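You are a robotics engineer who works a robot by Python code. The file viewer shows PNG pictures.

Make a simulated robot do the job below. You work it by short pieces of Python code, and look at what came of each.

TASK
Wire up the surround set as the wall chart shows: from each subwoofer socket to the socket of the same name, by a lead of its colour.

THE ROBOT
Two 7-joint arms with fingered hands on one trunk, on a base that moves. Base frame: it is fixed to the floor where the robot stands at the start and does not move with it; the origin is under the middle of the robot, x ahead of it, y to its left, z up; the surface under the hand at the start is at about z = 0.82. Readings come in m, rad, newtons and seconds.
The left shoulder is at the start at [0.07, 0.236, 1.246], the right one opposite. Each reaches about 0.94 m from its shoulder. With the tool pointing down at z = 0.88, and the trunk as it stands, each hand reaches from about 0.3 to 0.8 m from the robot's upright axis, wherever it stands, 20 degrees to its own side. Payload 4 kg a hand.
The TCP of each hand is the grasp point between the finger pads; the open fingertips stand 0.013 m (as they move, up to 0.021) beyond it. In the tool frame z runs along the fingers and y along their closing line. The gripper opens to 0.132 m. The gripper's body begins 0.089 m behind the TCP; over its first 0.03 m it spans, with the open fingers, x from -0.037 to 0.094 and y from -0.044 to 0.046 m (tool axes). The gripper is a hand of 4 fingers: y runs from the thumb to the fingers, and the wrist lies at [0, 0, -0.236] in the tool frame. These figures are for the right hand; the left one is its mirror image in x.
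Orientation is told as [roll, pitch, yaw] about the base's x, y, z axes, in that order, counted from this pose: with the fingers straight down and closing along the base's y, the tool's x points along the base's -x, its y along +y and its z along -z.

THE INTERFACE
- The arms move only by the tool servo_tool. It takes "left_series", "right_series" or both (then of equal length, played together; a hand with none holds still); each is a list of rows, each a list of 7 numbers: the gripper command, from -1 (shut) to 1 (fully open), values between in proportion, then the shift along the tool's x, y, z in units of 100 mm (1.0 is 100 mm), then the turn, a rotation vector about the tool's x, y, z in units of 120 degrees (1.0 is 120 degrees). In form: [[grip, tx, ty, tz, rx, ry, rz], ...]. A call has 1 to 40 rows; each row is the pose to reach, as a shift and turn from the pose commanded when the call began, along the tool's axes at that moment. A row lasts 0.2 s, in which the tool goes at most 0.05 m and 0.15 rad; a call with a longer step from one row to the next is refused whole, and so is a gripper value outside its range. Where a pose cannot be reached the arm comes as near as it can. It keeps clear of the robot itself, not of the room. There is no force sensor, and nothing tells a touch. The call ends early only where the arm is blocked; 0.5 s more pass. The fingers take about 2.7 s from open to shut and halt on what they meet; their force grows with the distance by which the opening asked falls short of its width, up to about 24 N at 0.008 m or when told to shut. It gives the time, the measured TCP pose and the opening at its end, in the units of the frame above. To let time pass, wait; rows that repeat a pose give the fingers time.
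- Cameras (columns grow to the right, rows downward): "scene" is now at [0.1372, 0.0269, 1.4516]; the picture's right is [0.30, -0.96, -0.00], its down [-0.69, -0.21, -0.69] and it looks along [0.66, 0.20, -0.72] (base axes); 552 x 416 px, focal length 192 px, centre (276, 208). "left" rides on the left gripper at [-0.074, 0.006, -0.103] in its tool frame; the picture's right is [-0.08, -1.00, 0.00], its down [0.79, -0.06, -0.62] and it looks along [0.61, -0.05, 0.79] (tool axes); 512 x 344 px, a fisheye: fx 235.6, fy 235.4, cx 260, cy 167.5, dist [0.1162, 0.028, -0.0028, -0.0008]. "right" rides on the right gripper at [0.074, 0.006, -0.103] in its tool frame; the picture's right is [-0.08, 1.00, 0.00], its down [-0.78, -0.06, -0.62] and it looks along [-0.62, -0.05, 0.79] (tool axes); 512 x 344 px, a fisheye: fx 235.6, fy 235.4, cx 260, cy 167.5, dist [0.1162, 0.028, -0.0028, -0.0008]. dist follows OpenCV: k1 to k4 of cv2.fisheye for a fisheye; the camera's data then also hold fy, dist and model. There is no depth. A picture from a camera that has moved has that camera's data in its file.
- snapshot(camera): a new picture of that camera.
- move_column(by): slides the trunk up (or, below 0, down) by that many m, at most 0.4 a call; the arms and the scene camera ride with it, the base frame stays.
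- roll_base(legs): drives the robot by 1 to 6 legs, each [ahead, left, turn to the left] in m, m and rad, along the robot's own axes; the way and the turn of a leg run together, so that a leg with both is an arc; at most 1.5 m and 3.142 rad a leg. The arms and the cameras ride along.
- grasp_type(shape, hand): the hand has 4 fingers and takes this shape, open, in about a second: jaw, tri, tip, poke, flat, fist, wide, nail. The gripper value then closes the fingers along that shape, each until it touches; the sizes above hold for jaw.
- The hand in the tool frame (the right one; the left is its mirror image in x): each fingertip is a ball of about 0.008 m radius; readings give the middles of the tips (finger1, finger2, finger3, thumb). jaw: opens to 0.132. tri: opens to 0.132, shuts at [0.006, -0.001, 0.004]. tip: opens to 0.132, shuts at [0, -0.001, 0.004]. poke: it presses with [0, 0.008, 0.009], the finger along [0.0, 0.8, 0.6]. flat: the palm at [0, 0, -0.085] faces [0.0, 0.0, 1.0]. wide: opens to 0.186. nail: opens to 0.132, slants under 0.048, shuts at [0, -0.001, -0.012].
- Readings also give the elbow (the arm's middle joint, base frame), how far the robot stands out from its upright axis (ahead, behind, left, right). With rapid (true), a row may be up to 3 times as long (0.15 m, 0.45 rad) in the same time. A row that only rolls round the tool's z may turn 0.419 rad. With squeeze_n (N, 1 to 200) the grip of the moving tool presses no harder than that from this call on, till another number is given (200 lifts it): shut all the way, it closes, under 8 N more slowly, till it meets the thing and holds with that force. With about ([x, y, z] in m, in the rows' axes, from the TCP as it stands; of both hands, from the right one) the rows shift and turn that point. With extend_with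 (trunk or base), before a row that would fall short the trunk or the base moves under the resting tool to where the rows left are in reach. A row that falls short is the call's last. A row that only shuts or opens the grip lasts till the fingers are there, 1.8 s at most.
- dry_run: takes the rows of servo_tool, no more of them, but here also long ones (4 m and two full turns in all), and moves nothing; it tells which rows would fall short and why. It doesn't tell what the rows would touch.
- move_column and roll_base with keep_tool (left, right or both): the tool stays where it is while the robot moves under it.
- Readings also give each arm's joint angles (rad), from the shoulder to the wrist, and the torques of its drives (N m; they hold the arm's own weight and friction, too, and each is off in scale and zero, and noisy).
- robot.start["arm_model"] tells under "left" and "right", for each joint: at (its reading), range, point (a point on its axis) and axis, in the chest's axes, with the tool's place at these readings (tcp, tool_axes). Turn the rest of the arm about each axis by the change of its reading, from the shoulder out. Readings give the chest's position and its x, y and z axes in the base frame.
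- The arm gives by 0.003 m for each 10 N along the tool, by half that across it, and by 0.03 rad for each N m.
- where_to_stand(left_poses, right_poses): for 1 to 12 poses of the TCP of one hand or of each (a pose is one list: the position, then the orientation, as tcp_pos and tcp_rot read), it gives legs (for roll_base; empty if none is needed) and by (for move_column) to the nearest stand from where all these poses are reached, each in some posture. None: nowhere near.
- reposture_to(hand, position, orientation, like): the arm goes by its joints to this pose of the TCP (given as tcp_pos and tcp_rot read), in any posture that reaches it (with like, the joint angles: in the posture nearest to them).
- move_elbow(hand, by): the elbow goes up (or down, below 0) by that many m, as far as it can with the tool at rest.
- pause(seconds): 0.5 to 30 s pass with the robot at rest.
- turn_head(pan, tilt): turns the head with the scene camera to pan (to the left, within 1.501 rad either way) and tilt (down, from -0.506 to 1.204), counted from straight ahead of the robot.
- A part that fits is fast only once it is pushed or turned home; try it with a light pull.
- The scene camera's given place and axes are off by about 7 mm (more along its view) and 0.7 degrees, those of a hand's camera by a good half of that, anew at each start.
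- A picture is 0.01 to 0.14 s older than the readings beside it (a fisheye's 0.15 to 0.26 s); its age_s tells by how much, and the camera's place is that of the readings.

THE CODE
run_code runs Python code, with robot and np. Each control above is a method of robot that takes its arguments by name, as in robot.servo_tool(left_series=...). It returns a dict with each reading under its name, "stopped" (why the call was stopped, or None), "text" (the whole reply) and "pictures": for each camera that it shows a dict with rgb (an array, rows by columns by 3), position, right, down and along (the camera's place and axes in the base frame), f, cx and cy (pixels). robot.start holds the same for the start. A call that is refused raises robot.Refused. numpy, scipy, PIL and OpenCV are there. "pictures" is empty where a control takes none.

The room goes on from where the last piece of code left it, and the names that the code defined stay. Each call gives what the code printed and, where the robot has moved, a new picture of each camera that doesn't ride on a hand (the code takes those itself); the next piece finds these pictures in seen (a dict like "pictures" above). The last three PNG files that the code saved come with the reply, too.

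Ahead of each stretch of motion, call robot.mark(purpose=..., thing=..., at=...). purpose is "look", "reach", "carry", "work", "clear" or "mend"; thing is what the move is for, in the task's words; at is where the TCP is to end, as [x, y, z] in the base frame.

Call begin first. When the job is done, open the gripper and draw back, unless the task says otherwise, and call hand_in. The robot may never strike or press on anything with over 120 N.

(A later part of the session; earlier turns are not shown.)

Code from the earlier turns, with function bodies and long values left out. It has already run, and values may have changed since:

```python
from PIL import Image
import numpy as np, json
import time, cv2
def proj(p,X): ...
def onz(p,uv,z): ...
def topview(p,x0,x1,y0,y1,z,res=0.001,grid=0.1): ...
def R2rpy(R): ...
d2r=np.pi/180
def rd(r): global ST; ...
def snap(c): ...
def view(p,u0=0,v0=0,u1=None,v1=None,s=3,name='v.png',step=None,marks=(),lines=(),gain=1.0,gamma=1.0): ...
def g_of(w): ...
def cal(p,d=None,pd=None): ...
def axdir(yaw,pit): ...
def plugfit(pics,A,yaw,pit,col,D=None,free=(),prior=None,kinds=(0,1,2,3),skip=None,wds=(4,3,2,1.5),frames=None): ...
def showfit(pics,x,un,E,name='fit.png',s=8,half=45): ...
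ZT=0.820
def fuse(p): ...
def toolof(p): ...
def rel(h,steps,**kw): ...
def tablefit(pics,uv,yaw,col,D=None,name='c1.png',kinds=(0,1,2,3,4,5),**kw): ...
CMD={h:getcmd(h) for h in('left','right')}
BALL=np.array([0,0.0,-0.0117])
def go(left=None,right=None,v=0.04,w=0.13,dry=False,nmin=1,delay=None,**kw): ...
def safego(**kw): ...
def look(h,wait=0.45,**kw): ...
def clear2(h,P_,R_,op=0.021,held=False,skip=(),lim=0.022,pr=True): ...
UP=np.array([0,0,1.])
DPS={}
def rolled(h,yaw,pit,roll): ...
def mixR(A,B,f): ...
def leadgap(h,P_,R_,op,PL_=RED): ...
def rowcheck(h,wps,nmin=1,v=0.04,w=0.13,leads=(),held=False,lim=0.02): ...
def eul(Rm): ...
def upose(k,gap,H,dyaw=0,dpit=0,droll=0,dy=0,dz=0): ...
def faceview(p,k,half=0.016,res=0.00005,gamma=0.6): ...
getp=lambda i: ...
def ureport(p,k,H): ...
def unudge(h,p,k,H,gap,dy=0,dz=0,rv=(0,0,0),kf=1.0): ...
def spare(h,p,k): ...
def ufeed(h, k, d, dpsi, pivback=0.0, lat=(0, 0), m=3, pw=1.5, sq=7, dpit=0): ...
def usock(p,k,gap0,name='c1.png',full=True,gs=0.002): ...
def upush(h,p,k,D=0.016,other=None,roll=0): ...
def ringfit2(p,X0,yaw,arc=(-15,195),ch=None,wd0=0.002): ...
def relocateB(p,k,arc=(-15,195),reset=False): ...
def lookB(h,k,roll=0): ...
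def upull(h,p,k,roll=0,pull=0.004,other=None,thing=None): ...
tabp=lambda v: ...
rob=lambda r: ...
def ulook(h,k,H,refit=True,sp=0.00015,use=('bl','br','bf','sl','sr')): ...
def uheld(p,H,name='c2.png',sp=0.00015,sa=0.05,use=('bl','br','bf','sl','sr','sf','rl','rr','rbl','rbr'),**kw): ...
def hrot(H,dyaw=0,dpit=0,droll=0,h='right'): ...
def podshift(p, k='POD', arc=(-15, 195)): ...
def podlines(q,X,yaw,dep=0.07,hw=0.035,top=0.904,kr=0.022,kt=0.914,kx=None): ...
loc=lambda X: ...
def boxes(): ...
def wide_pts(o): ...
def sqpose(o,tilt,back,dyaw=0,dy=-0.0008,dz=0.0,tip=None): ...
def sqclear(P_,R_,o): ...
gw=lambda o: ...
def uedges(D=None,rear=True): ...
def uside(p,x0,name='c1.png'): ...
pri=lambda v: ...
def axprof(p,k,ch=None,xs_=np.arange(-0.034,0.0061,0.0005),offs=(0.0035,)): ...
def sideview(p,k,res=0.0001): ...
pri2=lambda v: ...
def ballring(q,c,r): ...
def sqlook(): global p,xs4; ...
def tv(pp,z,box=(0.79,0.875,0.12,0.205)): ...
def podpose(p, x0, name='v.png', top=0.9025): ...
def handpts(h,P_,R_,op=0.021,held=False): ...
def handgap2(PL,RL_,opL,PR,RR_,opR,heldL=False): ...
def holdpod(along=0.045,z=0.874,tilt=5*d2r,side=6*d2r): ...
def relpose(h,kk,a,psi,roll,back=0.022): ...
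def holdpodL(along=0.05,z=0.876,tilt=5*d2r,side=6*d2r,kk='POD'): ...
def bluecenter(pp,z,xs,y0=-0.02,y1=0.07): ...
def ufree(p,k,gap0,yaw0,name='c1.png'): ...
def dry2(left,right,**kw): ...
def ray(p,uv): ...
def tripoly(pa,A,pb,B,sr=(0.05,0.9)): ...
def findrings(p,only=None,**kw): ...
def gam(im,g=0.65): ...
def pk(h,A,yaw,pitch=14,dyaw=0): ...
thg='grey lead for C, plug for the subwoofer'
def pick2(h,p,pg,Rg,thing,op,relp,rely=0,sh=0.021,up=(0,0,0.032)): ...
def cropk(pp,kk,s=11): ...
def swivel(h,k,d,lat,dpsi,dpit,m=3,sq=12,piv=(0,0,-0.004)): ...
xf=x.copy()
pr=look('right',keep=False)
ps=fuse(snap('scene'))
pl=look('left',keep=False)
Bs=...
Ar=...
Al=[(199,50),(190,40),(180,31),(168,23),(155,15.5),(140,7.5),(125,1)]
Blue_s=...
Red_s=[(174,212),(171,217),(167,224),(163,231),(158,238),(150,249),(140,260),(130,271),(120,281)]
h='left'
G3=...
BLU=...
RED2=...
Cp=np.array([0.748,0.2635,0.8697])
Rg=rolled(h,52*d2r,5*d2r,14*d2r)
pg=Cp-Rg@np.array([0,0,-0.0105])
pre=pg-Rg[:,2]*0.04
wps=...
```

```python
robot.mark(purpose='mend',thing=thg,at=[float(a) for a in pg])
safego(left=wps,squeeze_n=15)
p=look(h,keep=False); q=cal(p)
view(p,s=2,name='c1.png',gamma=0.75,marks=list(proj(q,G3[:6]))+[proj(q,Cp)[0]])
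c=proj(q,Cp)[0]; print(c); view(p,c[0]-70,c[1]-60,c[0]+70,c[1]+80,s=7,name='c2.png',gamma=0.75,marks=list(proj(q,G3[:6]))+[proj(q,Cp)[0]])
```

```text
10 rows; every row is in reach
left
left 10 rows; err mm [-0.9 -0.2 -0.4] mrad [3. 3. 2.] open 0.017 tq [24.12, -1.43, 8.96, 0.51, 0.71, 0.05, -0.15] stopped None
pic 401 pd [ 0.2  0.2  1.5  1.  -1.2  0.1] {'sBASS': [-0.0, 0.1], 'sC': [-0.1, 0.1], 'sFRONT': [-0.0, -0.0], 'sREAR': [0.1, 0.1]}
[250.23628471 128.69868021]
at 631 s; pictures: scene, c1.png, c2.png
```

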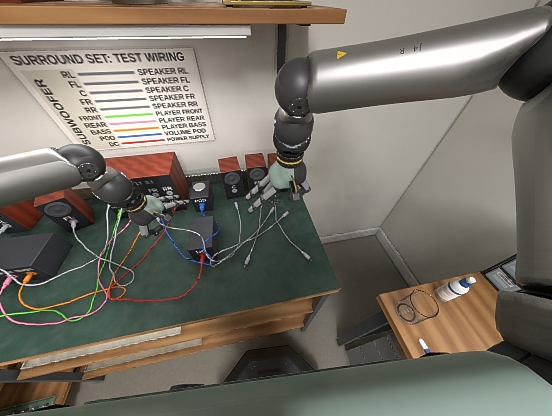

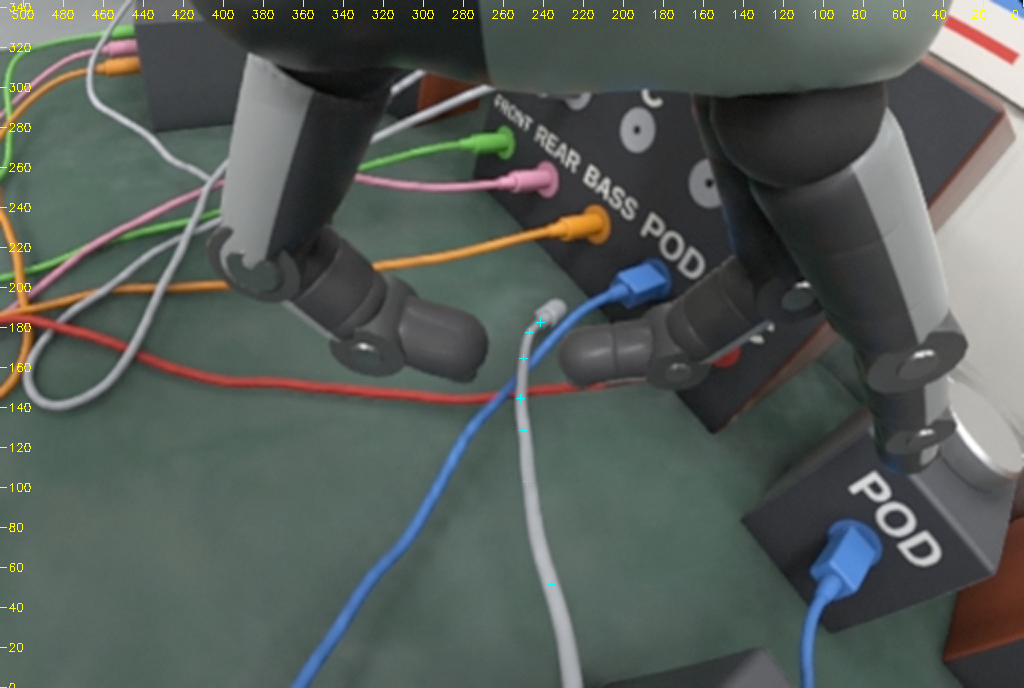

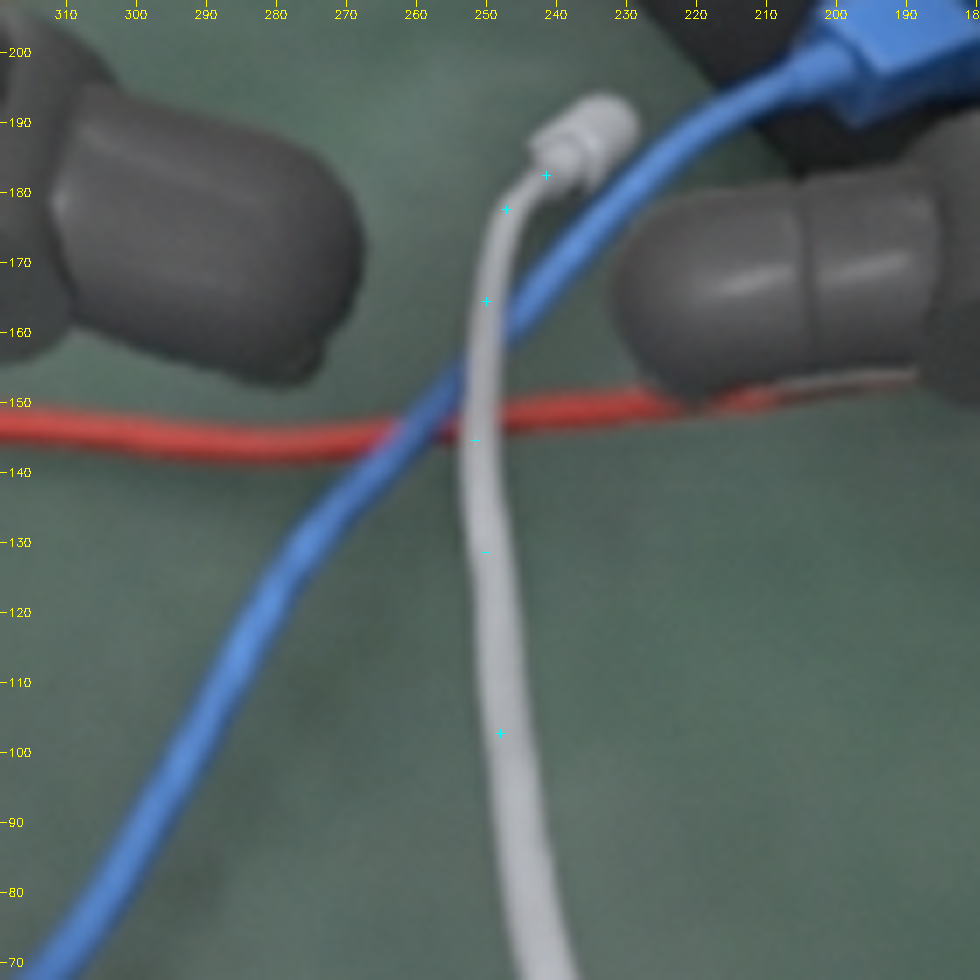

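```python
off=toolof(p)[0]-CMD[h][0]; print(off.round(4))
t=Cp-Rg@np.array([0,0,-0.0108])-0.6*off
robot.mark(purpose='mend',thing=thg,at=[float(a) for a in t])
d=t-CMD[h][0]; g=g_of(0.016)
rel(h,[(g,d*0.35),(g,d*0.75),(g,d),(g,d),(-1,d)],squeeze_n=15)
print(ST['left_fingertips'])
p=look(h,keep=False); q=cal(p)
view(p,170,90,330,230,s=6,name='c2.png',gamma=0.75)
```

```text
[-0.0006  0.0013  0.0011]
left 5 rows; err mm [ 0.3 -0.3  0.8] mrad [-1. -2.  1.] open 0.0 tq [24.29, -0.05, 8.91, 0.56, 0.71, -0.13, -0.08] stopped None
[[-0.0233, 0.1014, -0.0129], [0.0, 0.007, -0.0092], [0.0227, 0.1023, -0.012], [0.0, -0.0107, -0.011]]
pic 402 pd [ 0.   0.1  0.2  0.3 -0.2  0.1] {'sBASS': [0.0, -0.0], 'sREAR': [-0.0, 0.1]}
at 634 s; pictures: scene, c2.png
```

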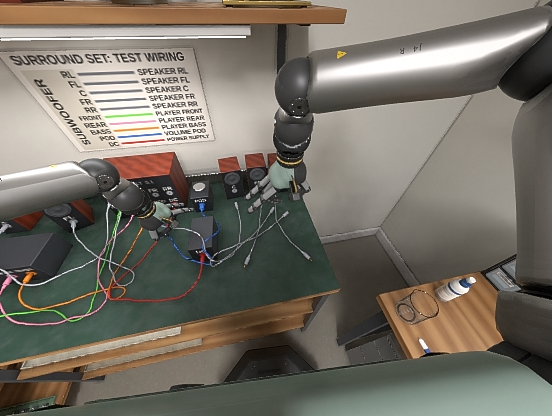

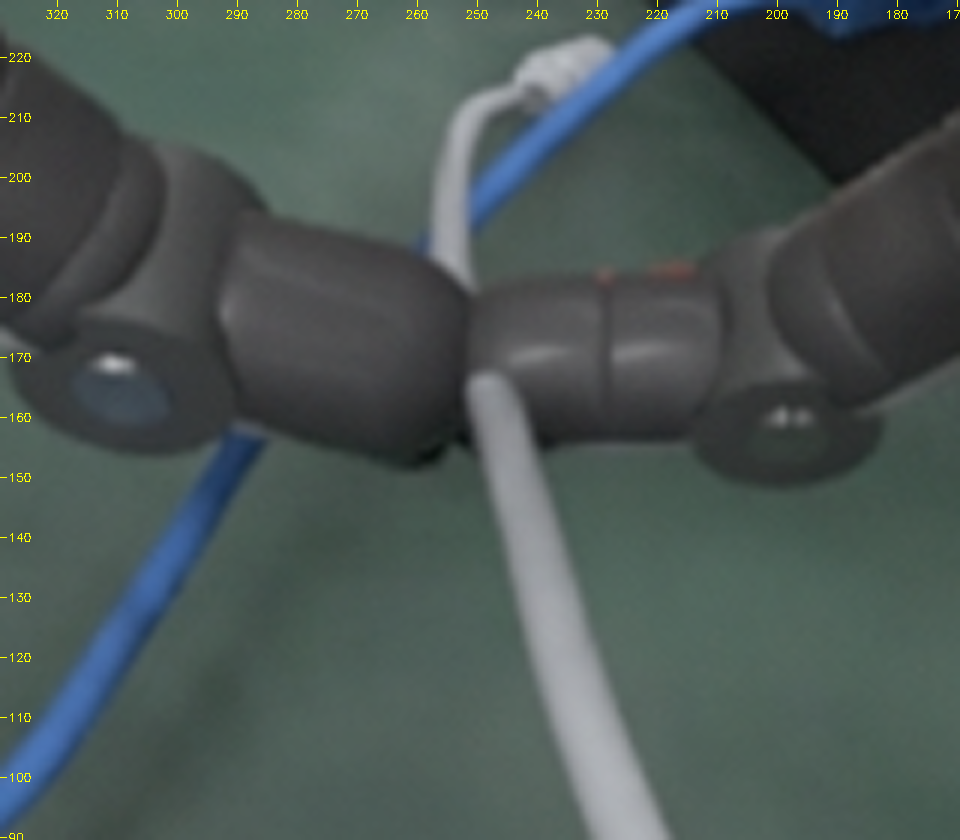

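```python
Rl=rolled(h,52*d2r,15*d2r,6*d2r)
wps=[(np.array([0.752,0.272,0.92]),mixR(CMD[h][1],Rl,0.3)),(np.array([0.765,0.285,1.02]),Rl)]
rowcheck(h,wps,held=False,lim=0.03)
robot.mark(purpose='mend',thing=thg,at=[float(a) for a in wps[-1][0]])
safego(left=wps,v=0.025)
print(ST['left_fingertips'])
p=look(h,keep=False); ps=fuse(snap('scene')); pr=look('right',keep=False)
view(p,s=2,name='c2.png',gamma=0.75); view(ps,130,160,300,285,s=6,name='v.png',gamma=0.75); view(pr,s=2,name='c1.png',gamma=0.75)
```

```text
left 6 rows {'POD': (26.0, 'f3', 0), 'sBASS': (23.0, 'f3', 2)}
9 rows; every row is in reach
left
left 9 rows; err mm [1.  0.9 0.9] mrad [ 2. -1.  1.] open 0.0 tq [25.08, -2.2, 8.5, -2.91, 0.18, -0.37, -0.1] stopped None
[[-0.0229, 0.0787, 0.0043], [0.0006, 0.0046, -0.011], [0.0232, 0.0769, 0.0032], [0.0006, -0.0091, -0.0132]]
pic 403 pd [-0.7  0.  -0.4  0.2  1.1  0.2] {'sBASS': [0.1, 0.2], 'sDC': [0.1, -0.1], 'sFR': [0.0, 0.1], 'sRR': [0.0, -0.1]}
pic 405 pd [ 0.5  0.4  0.4 -0.2 -1.7  1.2] {'FR': [-0.0, 0.1], 'RR': [0.2, 0.2], 'sFR': [-0.0, 0.0], 'sRR': [0.0, -0.1]}
at 639 s; pictures: scene, c2.png, v.png, c1.png
```

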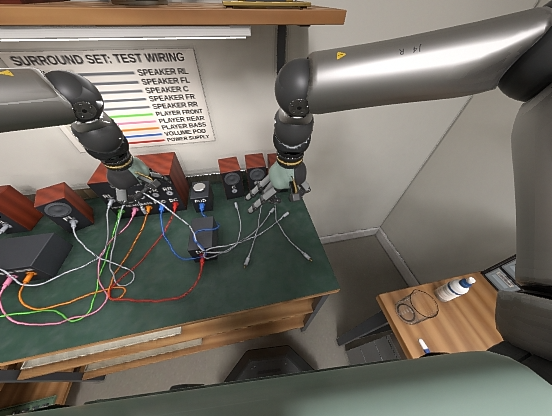

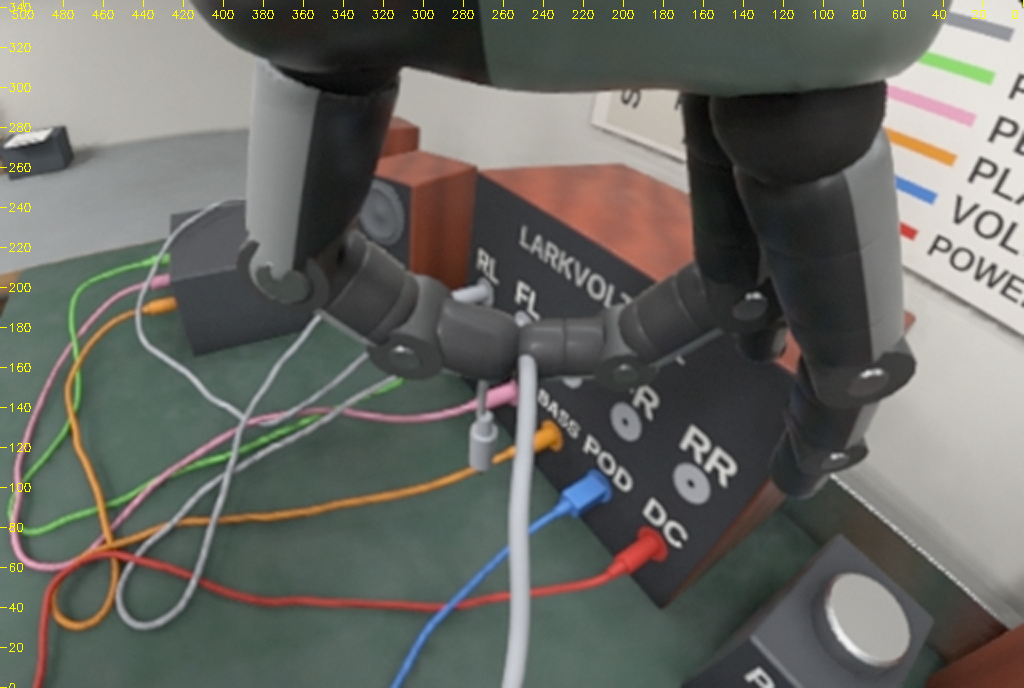

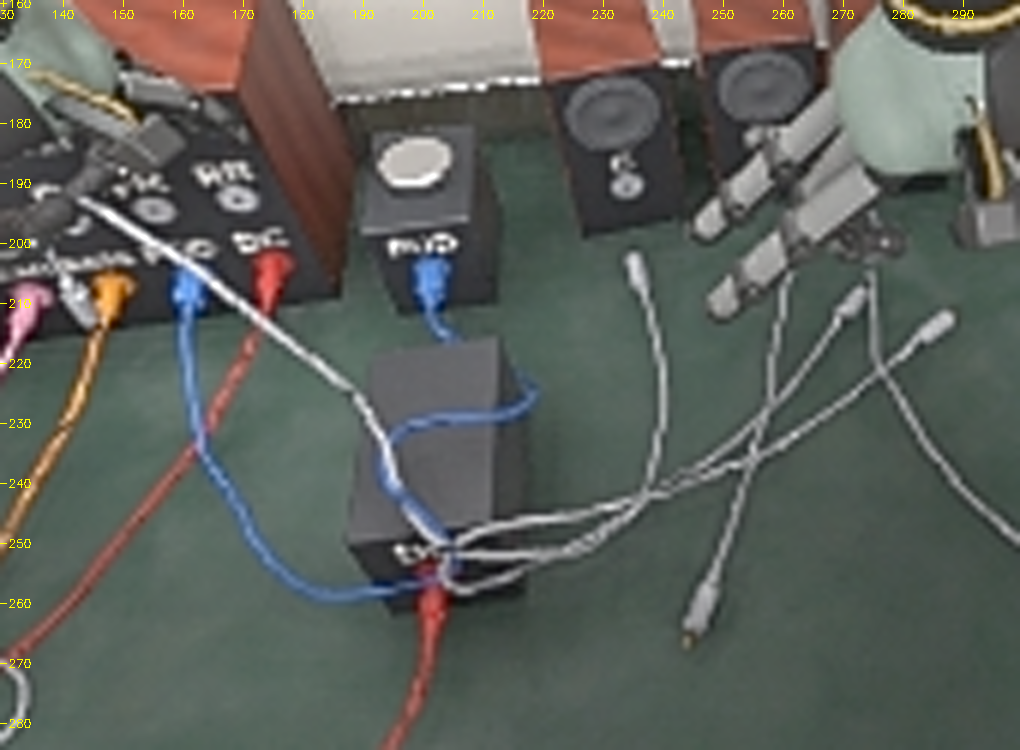

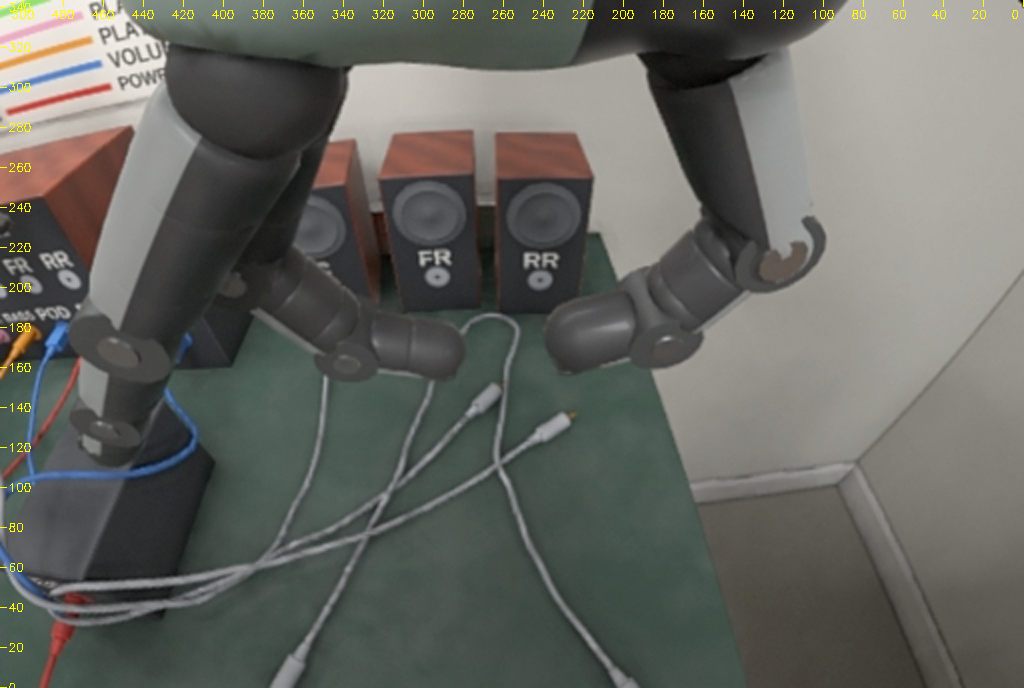

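```python
def tri2(*obs):
    A=np.zeros((3,3)); b=np.zeros(3)
    for pp,uv in obs:
        q=cal(pp); d=ray(q,uv); M=np.eye(3)-np.outer(d,d); A+=M; b+=M@q['position']
    X=np.linalg.solve(A,b); return X,[np.round(proj(cal(pp),X)[0]-np.array(uv),1).tolist() for pp,uv in obs]
print('plug',tri2((p,(270,118)),(ps,(142,211))))
print('hook',tri2((pr,(485,46)),(ps,(204,252))))
view(p,220,90,300,200,s=8,name='c2.png',gamma=0.75)
```

```text
plug (array([0.79074116, 0.33520555, 0.92519917]), [[1.4, 2.9], [1.1, 0.2]])
hook (array([0.60853372, 0.13167523, 0.89326702]), [[-0.4, -0.9], [-0.2, -0.3]])
at 639 s; pictures: c2.png
```

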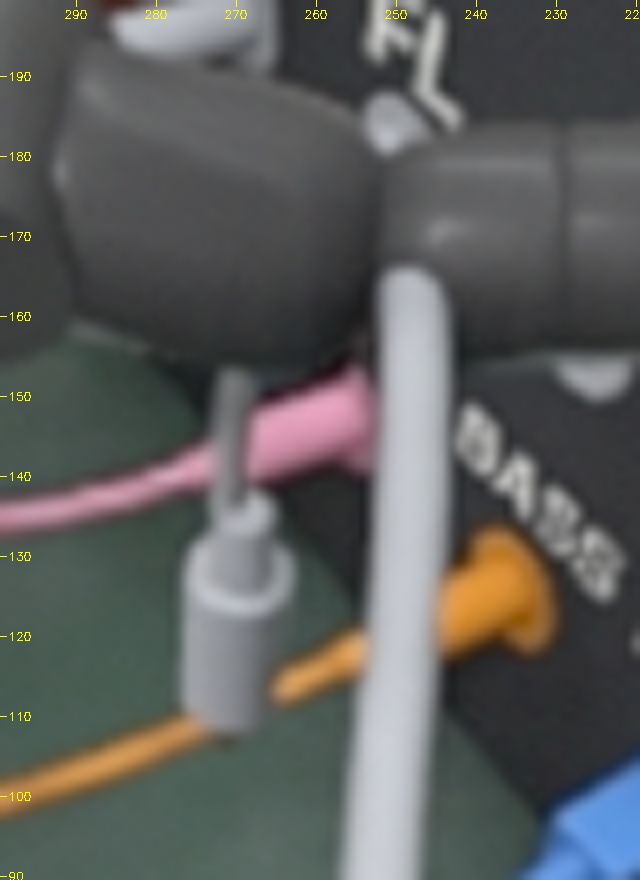

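```python
Rl2=rolled(h,45*d2r,25*d2r,4*d2r)
wps=[(np.array([0.825,0.275,1.115]),Rl2)]
rowcheck(h,wps,held=False,lim=0.03)
robot.mark(purpose='mend',thing=thg,at=[float(a) for a in wps[-1][0]])
safego(left=wps,v=0.025)
print(ST['left_fingertips'])
p=look(h,keep=False); ps=fuse(snap('scene')); pr=look('right',keep=False)
view(p,s=2,name='c2.png',gamma=0.75); view(ps,130,140,300,285,s=6,name='v.png',gamma=0.75); view(pr,s=2,name='c1.png',gamma=0.75)
```

```text
left 5 rows {}
7 rows; every row is in reach
left
left 7 rows; err mm [-1.  -2.3  1.3] mrad [ 2.  1. -4.] open 0.0 tq [26.17, -2.47, 6.81, -5.16, 0.35, -0.54, -0.1] stopped None
[[-0.0229, 0.0787, 0.0043], [0.0004, 0.0025, -0.0119], [0.0232, 0.0769, 0.0032], [0.0006, -0.0091, -0.0132]]
pic 406 pd [-0.5  0.1  0.2  0.6  0.8  1.3] {'FL': [0.6, 0.0], 'sFR': [-0.0, 0.1], 'sRR': [-0.0, -0.1]}
pic 408 pd [ 0.5  0.4  0.4 -0.1 -1.7  1.2] {'FR': [-0.0, 0.1], 'RR': [0.2, 0.2], 'sFR': [-0.0, 0.0], 'sRR': [-0.0, -0.1]}
at 644 s; pictures: scene, c2.png, v.png, c1.png
```

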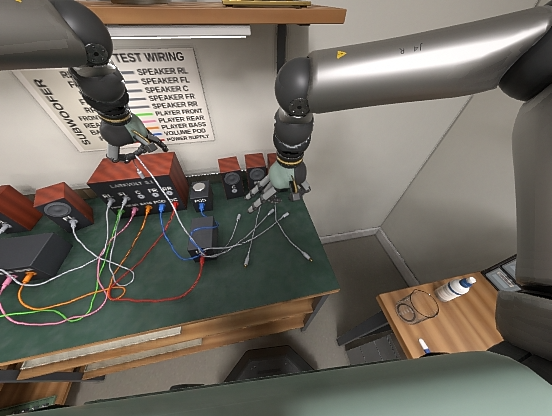

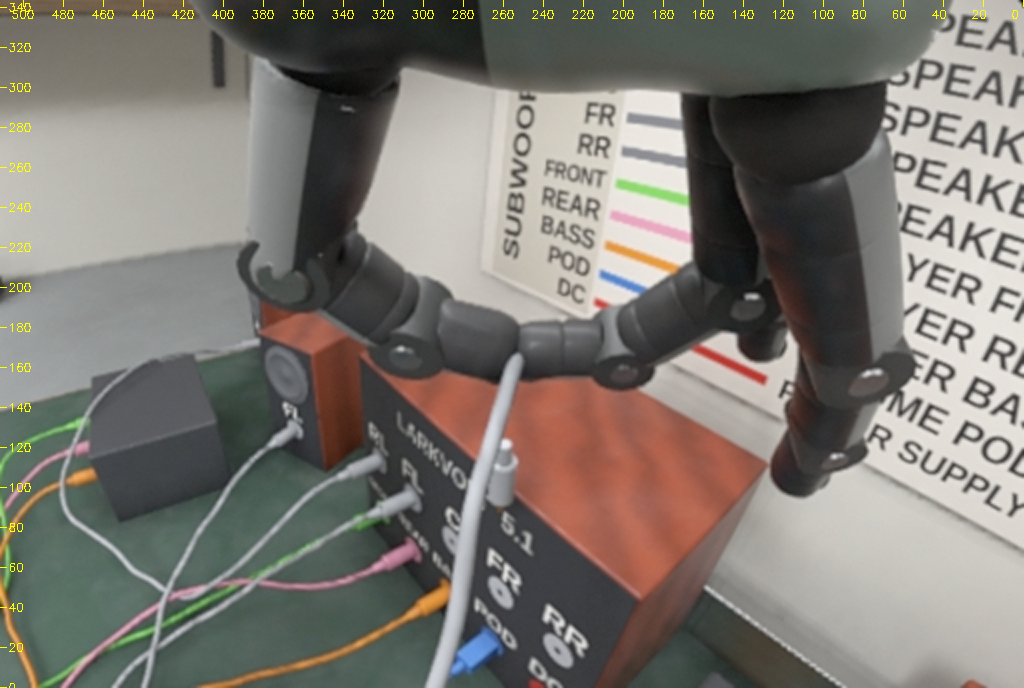

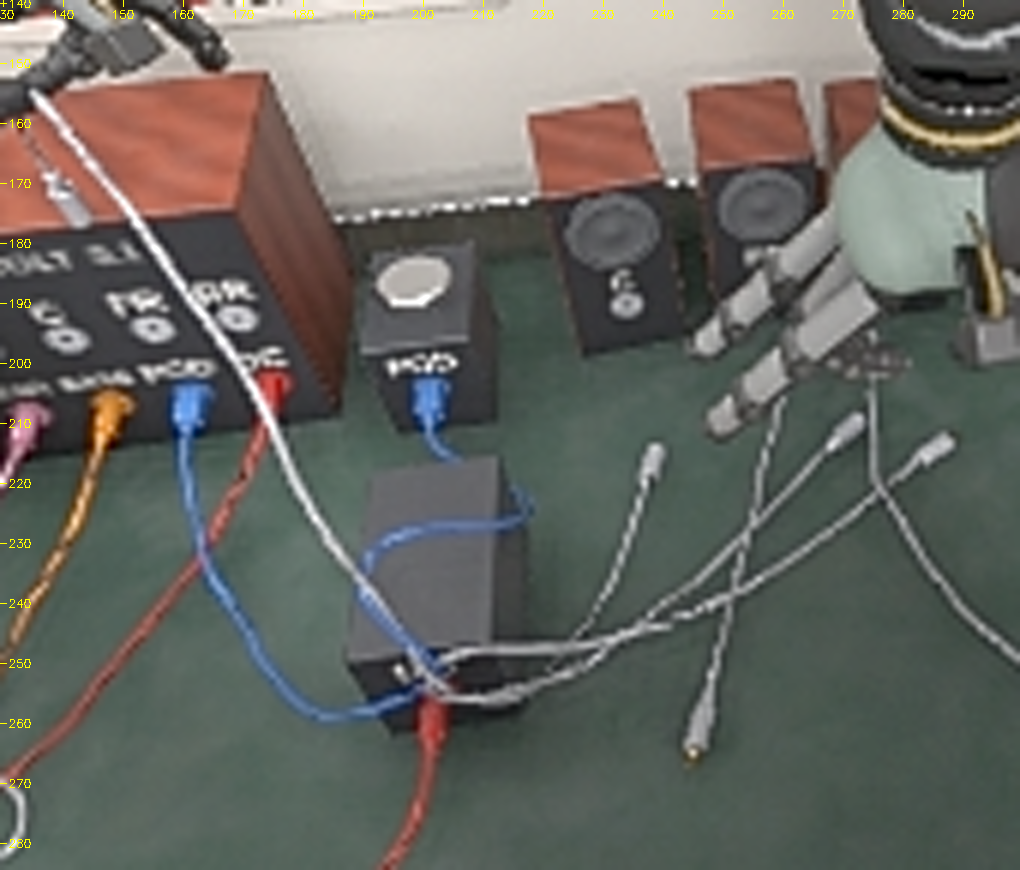

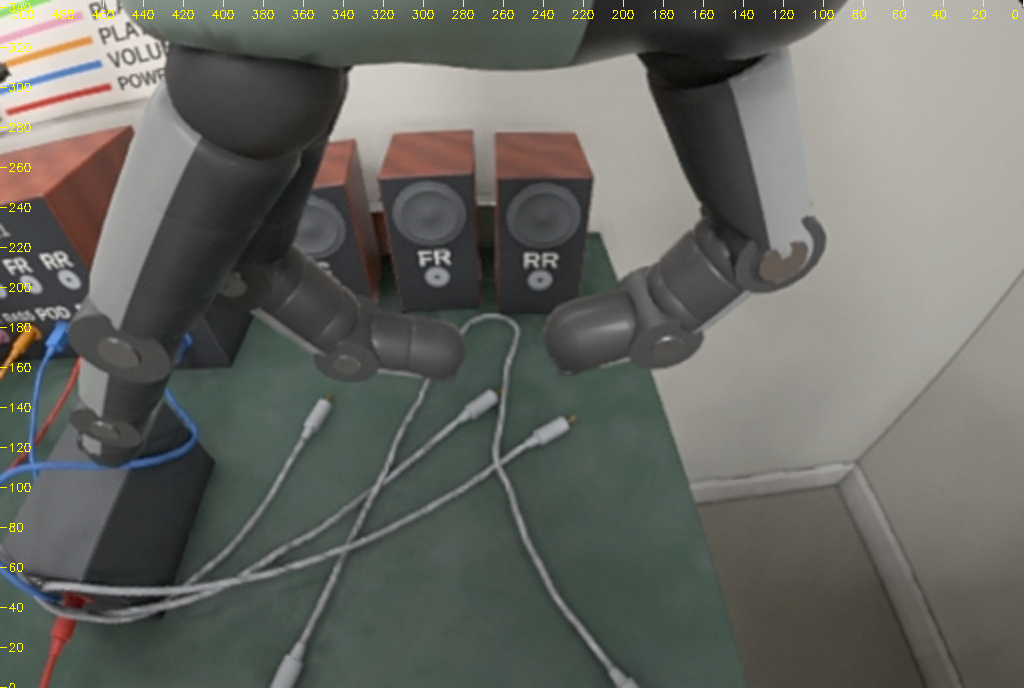

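```python
Rl3=rolled(h,5*d2r,8*d2r,6*d2r)
wps=[(np.array([0.77,0.305,1.08]),mixR(CMD[h][1],Rl3,0.45)),(np.array([0.725,0.345,0.985]),Rl3)]
rowcheck(h,wps,held=False,lim=0.03)
robot.mark(purpose='mend',thing=thg,at=[float(a) for a in wps[-1][0]])
safego(left=wps,v=0.022,w=0.09)
print(ST['left_fingertips'])
time.sleep(0.6)
p=look(h,keep=False); ps=fuse(snap('scene'))
view(p,s=2,name='c2.png',gamma=0.75); view(ps,90,160,260,305,s=6,name='v.png',gamma=0.75)
```

```text
left 8 rows {}
11 rows; every row is in reach
left
left 11 rows; err mm [ 0.6  1.5 -0.2] mrad [-1. -0. -3.] open 0.0 tq [20.91, -5.16, 8.78, -2.33, 0.47, 0.13, -0.11] stopped None
[[-0.0229, 0.0787, 0.0043], [0.0004, 0.0025, -0.0119], [0.0232, 0.0769, 0.0032], [0.0006, -0.0091, -0.0132]]
pic 409 pd [-0.3  0.2  0.1 -0.2 -0.2  1.6] {'C': [-0.0, 0.2], 'FL': [0.7, -0.5], 'FR': [-0.0, 0.1], 'sC': [-0.0, -0.0], 'sFL': [-0.0, 0.1], 'sFR': [-0.0, -0.2], 'RL': [-0.2, 0.5]}
at 649 s; pictures: scene, c2.png, v.png
```

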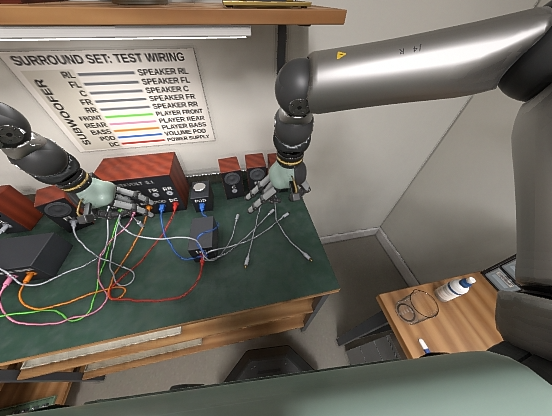

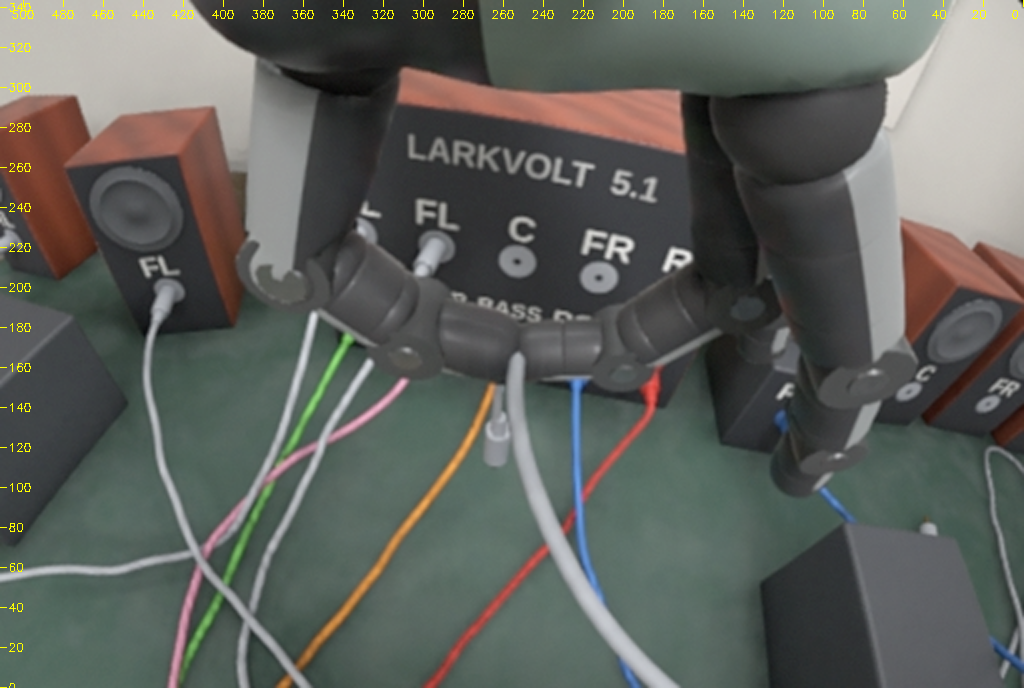

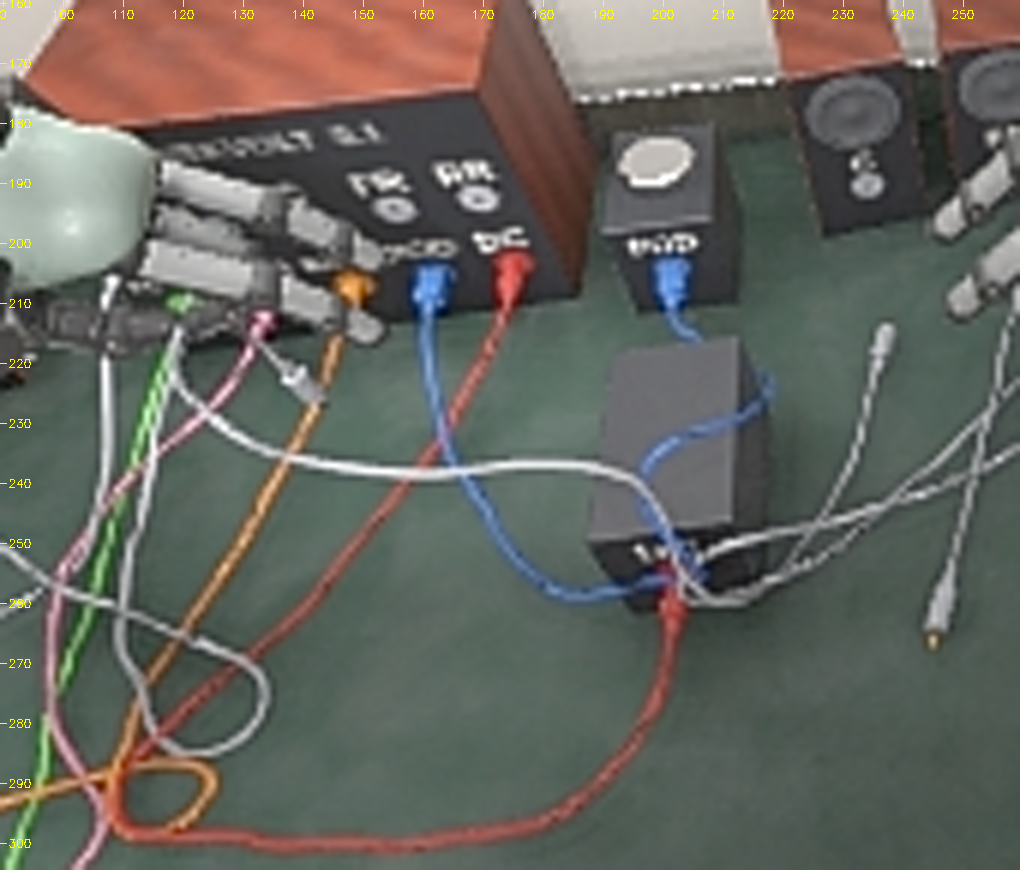

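```python
print('plug front',tri2((p,(263.5,113)),(ps,(142,225.3))))
print('plug rear',tri2((p,(262.5,127)),(ps,(138,222))))
Os=[(146,215),(143,225),(139,234),(133,243),(127,253),(120,263),(114,273),(110,284)]
print(tripoly(p,[(265,150),(272,130),(287,105),(310,75),(335,40),(360,12)],ps,Os).round(3))
view(p,235,90,295,160,s=12,name='c2.png',gamma=0.75)
Gs=[(118,220),(120,225),(126,230),(135,235),(150,238),(165,238),(178,237),(190,237.5),(197,241),(201,248)]
print(tripoly(p,[(254,150),(252,120),(243,90),(228,60),(208,35),(180,5)],ps,Gs,sr=(0.03,0.5)).round(3))
```

```text
plug front (array([0.75910099, 0.35014384, 0.88614227]), [[-0.5, 0.9], [-0.1, 0.3]])
plug rear (array([0.75833627, 0.35196239, 0.90840705]), [[0.1, -0.1], [0.0, -0.0]])
[[0.824 0.362 0.864 0.117]
 [0.795 0.364 0.86  0.037]
 [0.764 0.374 0.85  0.026]
 [0.727 0.39  0.842 0.068]
 [0.687 0.404 0.838 0.135]
 [0.656 0.419 0.832 0.097]]
[[0.705 0.348 1.001 3.313]
 [0.692 0.345 0.997 0.036]
 [0.68  0.339 0.995 0.035]
 [0.737 0.3   0.824 0.038]
 [0.692 0.294 0.892 0.023]
 [0.653 0.31  0.987 0.008]]
at 649 s; pictures: c2.png
```

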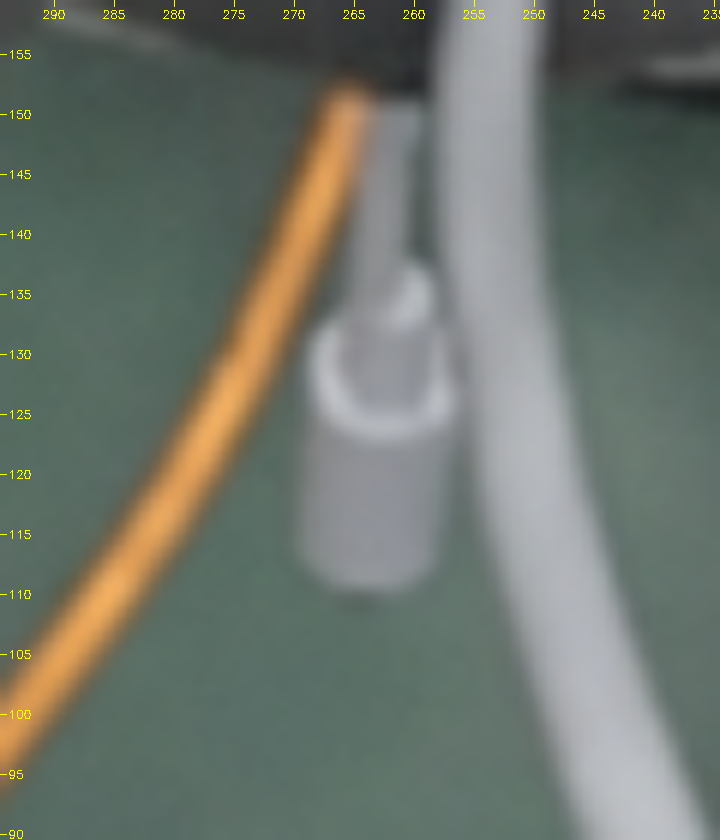

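```python
im=gam(topview(cal(ps),0.45,0.85,0.08,0.50,ZT+0.003,0.0004,0.05),0.8); Image.fromarray(im).save('c1.png')
print('blue by 2 views'); print(tripoly(p,[(223,140),(222,100),(219,70),(212,40),(203,15),(197,2)],ps,[(160.5,212),(161,222),(163,231),(166,239),(170,246),(175,253),(180,258),(187,259),(195,257),(202,256)]).round(3))
print(tripoly(p,[(188,130),(205,112),(225,88),(245,62),(270,35),(295,3)],ps,[(174,212),(170,221),(164,231),(157,240),(150,249),(141,260),(130,270),(115,284)]).round(3))
for uv in [(170,246),(175,253),(180,258),(187,259),(195,257)]: print(uv,[onz(cal(ps),uv,z).round(3).tolist() for z in(0.823,0.845,0.865)])
```

```text
blue by 2 views
[[0.822 0.309 0.863 0.076]
 [0.775 0.302 0.849 0.066]
 [0.745 0.293 0.838 0.074]
 [0.716 0.281 0.829 0.059]
 [0.693 0.268 0.823 0.017]
 [0.681 0.261 0.822 0.055]]
[[0.82  0.264 0.86  0.026]
 [0.802 0.28  0.842 0.092]
 [0.771 0.3   0.828 0.122]
 [0.735 0.319 0.826 0.016]
 [0.702 0.34  0.82  0.126]
 [0.665 0.358 0.822 0.151]]
(170, 246) [[0.698, 0.272, 0.823], [0.683, 0.261, 0.845], [0.669, 0.252, 0.865]]
(175, 253) [[0.665, 0.25, 0.823], [0.651, 0.241, 0.845], [0.639, 0.232, 0.865]]
(180, 258) [[0.642, 0.231, 0.823], [0.629, 0.222, 0.845], [0.617, 0.214, 0.865]]
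(187, 259) [[0.634, 0.207, 0.823], [0.621, 0.199, 0.845], [0.609, 0.191, 0.865]]
(195, 257) [[0.636, 0.181, 0.823], [0.623, 0.173, 0.845], [0.611, 0.167, 0.865]]
at 649 s; pictures: c1.png
```

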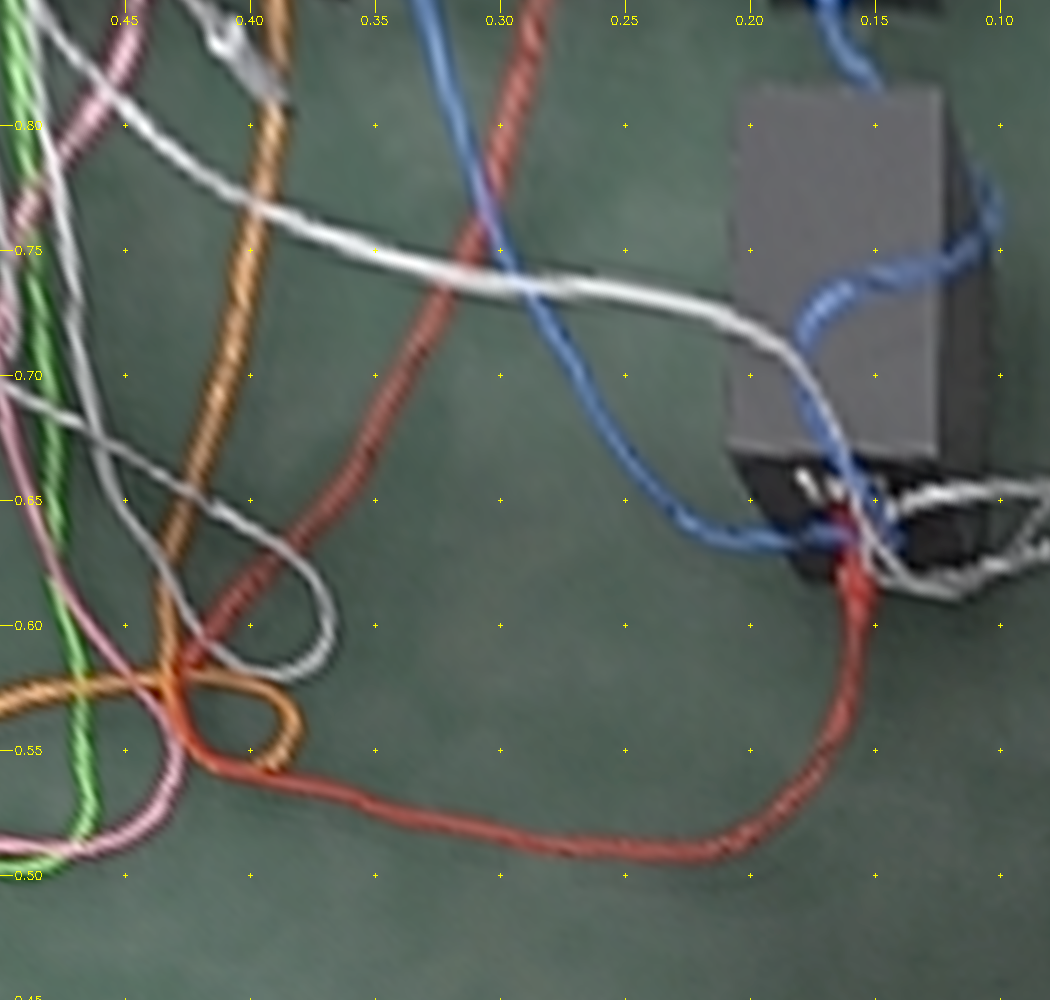

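```python
T_=np.array([0.692,0.322,0.821]); dd=axdir(20*d2r,0)
def bp(b,R_): return (np.array(b)-R_@BALL,R_)
Ra=rolled(h,10*d2r,6*d2r,7*d2r); Rb=rolled(h,-8*d2r,0*d2r,10*d2r)
wps=[bp(T_+np.array([-0.028,-0.001,0.143]),mixR(CMD[h][1],Ra,0.8)),bp(T_+np.array([-0.0355,-0.004,0.120]),Ra)]
for f,(bk,u) in zip((0.25,0.5,0.75,1),((0.06,0.107),(0.085,0.091),(0.11,0.069),(0.128,0.046))): wps.append(bp(T_-dd*bk+UP*u,mixR(Ra,Rb,f)))
REDD=np.array([[0.593,0.146,0.864],[0.565,0.148,0.858],[0.535,0.165,0.84],[0.51,0.21,0.824],[0.513,0.29,0.823]])
rowcheck(h,wps,leads=[REDD],lim=0.03,v=0.02); r=go(left=wps,dry=True,v=0.02)
print(clear2(h,wps[-1][0],wps[-1][1],0.02,lim=0.04))
```

```text
left 13 rows {'lead0': (26.3, 'f3', 12), 'DC': (5.0, 'f3', 9), 'plug DC': (25.0, 'f3', 12)}
13 rows; every row is in reach
left
clear plug DC f3 25 | DC f3D 30
[(25, 'plug DC', 'f3'), (30, 'DC', 'f3D')]
at 649 s; pictures: scene
```

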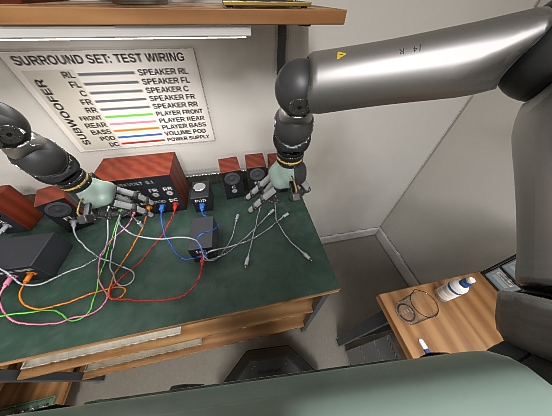

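```python
robot.mark(purpose='mend',thing=thg,at=[float(a) for a in wps[-1][0]])
safego(left=wps,v=0.02)
print(ST['left_fingertips'])
p=look(h,keep=False); ps=fuse(snap('scene'))
view(p,s=2,name='c2.png',gamma=0.75); view(ps,70,190,260,335,s=6,name='v.png',gamma=0.75)
```

```text
13 rows; every row is in reach
left
left 13 rows; err mm [ 0.6 -0.8  1.5] mrad [2. 1. 3.] open 0.0 tq [16.74, -1.98, 8.26, 1.23, 0.49, 0.27, -0.08] stopped None
[[-0.0229, 0.0787, 0.0043], [0.0004, 0.0025, -0.0119], [0.0232, 0.0769, 0.0032], [0.0006, -0.0091, -0.0132]]
pic 411 pd [-0.5  0.4 -0.3 -0.3  0.8  1.7] {'FL': [0.2, -0.3]}
at 653 s; pictures: scene, c2.png, v.png
```

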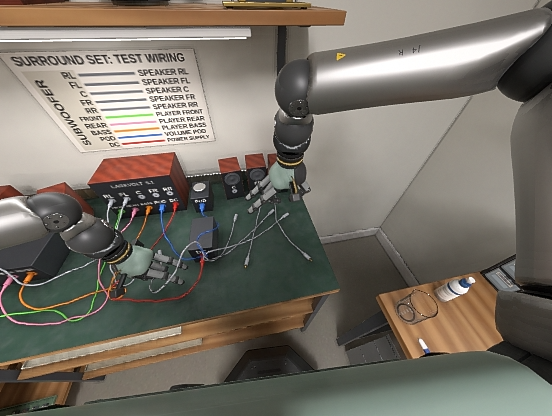

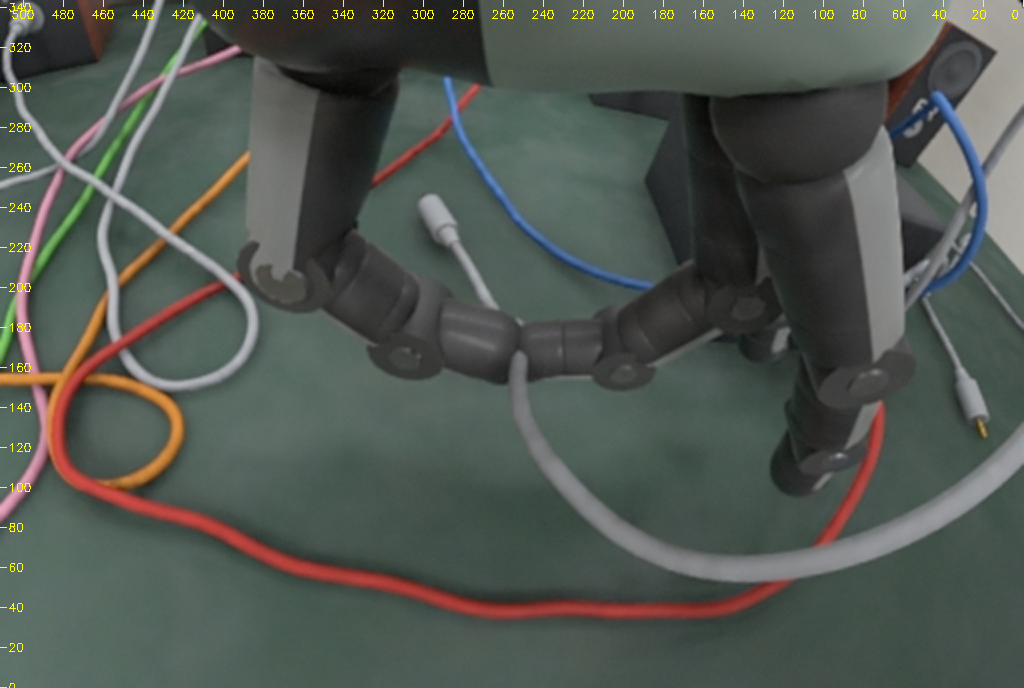

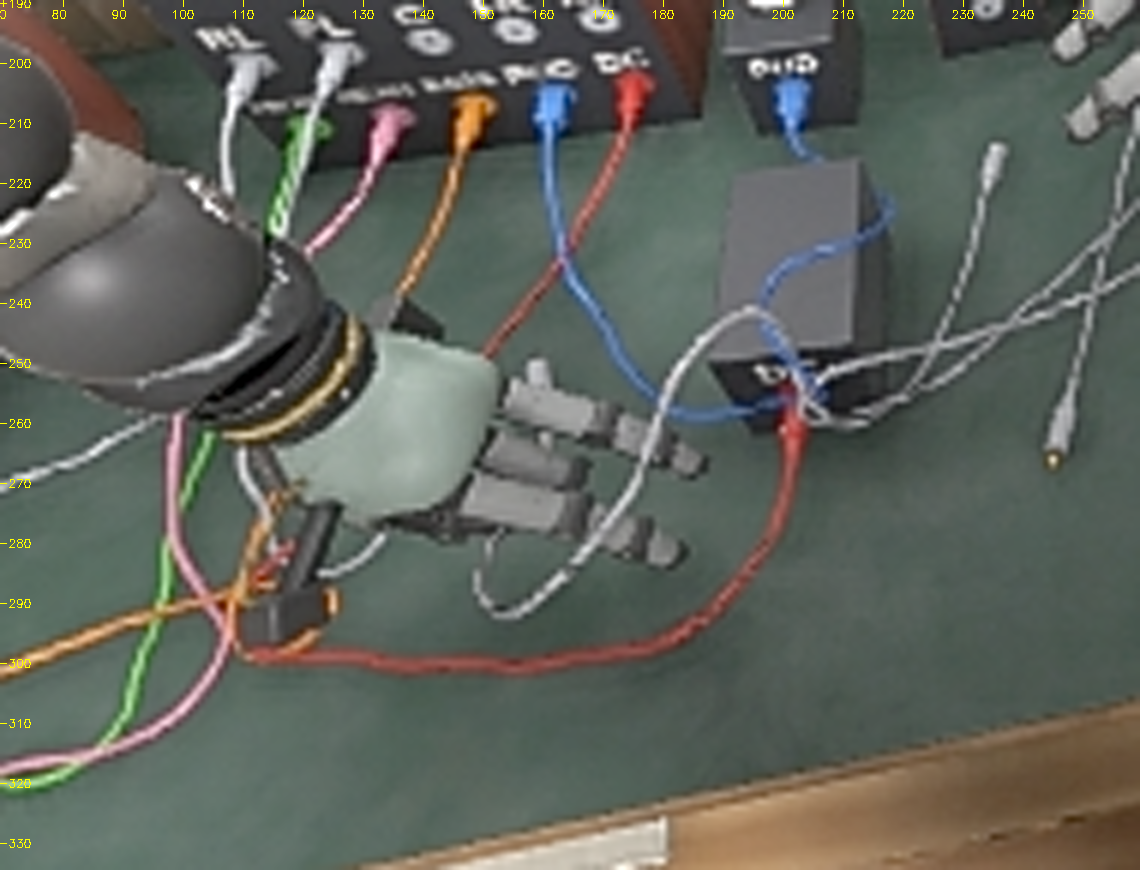

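```python
x=tablefit([p],(297,243),18*d2r,'grey',D=DPS['grey'])
x2,un,E=plugfit([p],x[:3],x[3],-0.2,'grey',D=DPS['grey'],kinds=(0,1,2,3,4,5),prior=lambda x:[(x[2]+0.0102*np.sin(x[4])-0.8216)/0.001])
showfit([p],x2,un,E,'c2.png',8,36)
Gs=[(151,279),(149,285),(150,290),(154,292),(160,289),(167,283),(173,274),(177,266),(180,257),(184,248),(190,243),(195,241),(199,244),(202,250)]
print(tripoly(p,[(252,140),(240,113),(215,85),(185,66),(140,58),(100,62),(60,80),(30,100),(2,122)],ps,Gs,sr=(0.03,0.5)).round(3))
```

```text
fit A [0.6882 0.3063 0.8253] yaw 19.0 pit -7.4 {} n 78 med 0.18 out 5 sd [0.45 0.09 0.29] [0.2 0.3]
fit A [0.6916 0.3064 0.8228] yaw 19.2 pit -7.3 {} n 78 med 0.14 out 5 sd [1.14 0.1  0.77] [0.3 0.4]
[[0.548 0.284 0.878 0.109]
 [0.561 0.263 0.821 0.015]
 [0.531 0.262 0.858 0.074]
 [0.514 0.266 0.891 0.009]
 [0.509 0.254 0.897 0.062]
 [0.507 0.245 0.905 0.048]
 [0.509 0.233 0.912 0.045]
 [0.513 0.222 0.917 0.039]
 [0.516 0.213 0.925 0.04 ]]
at 653 s; pictures: c1.png, c2.png
```

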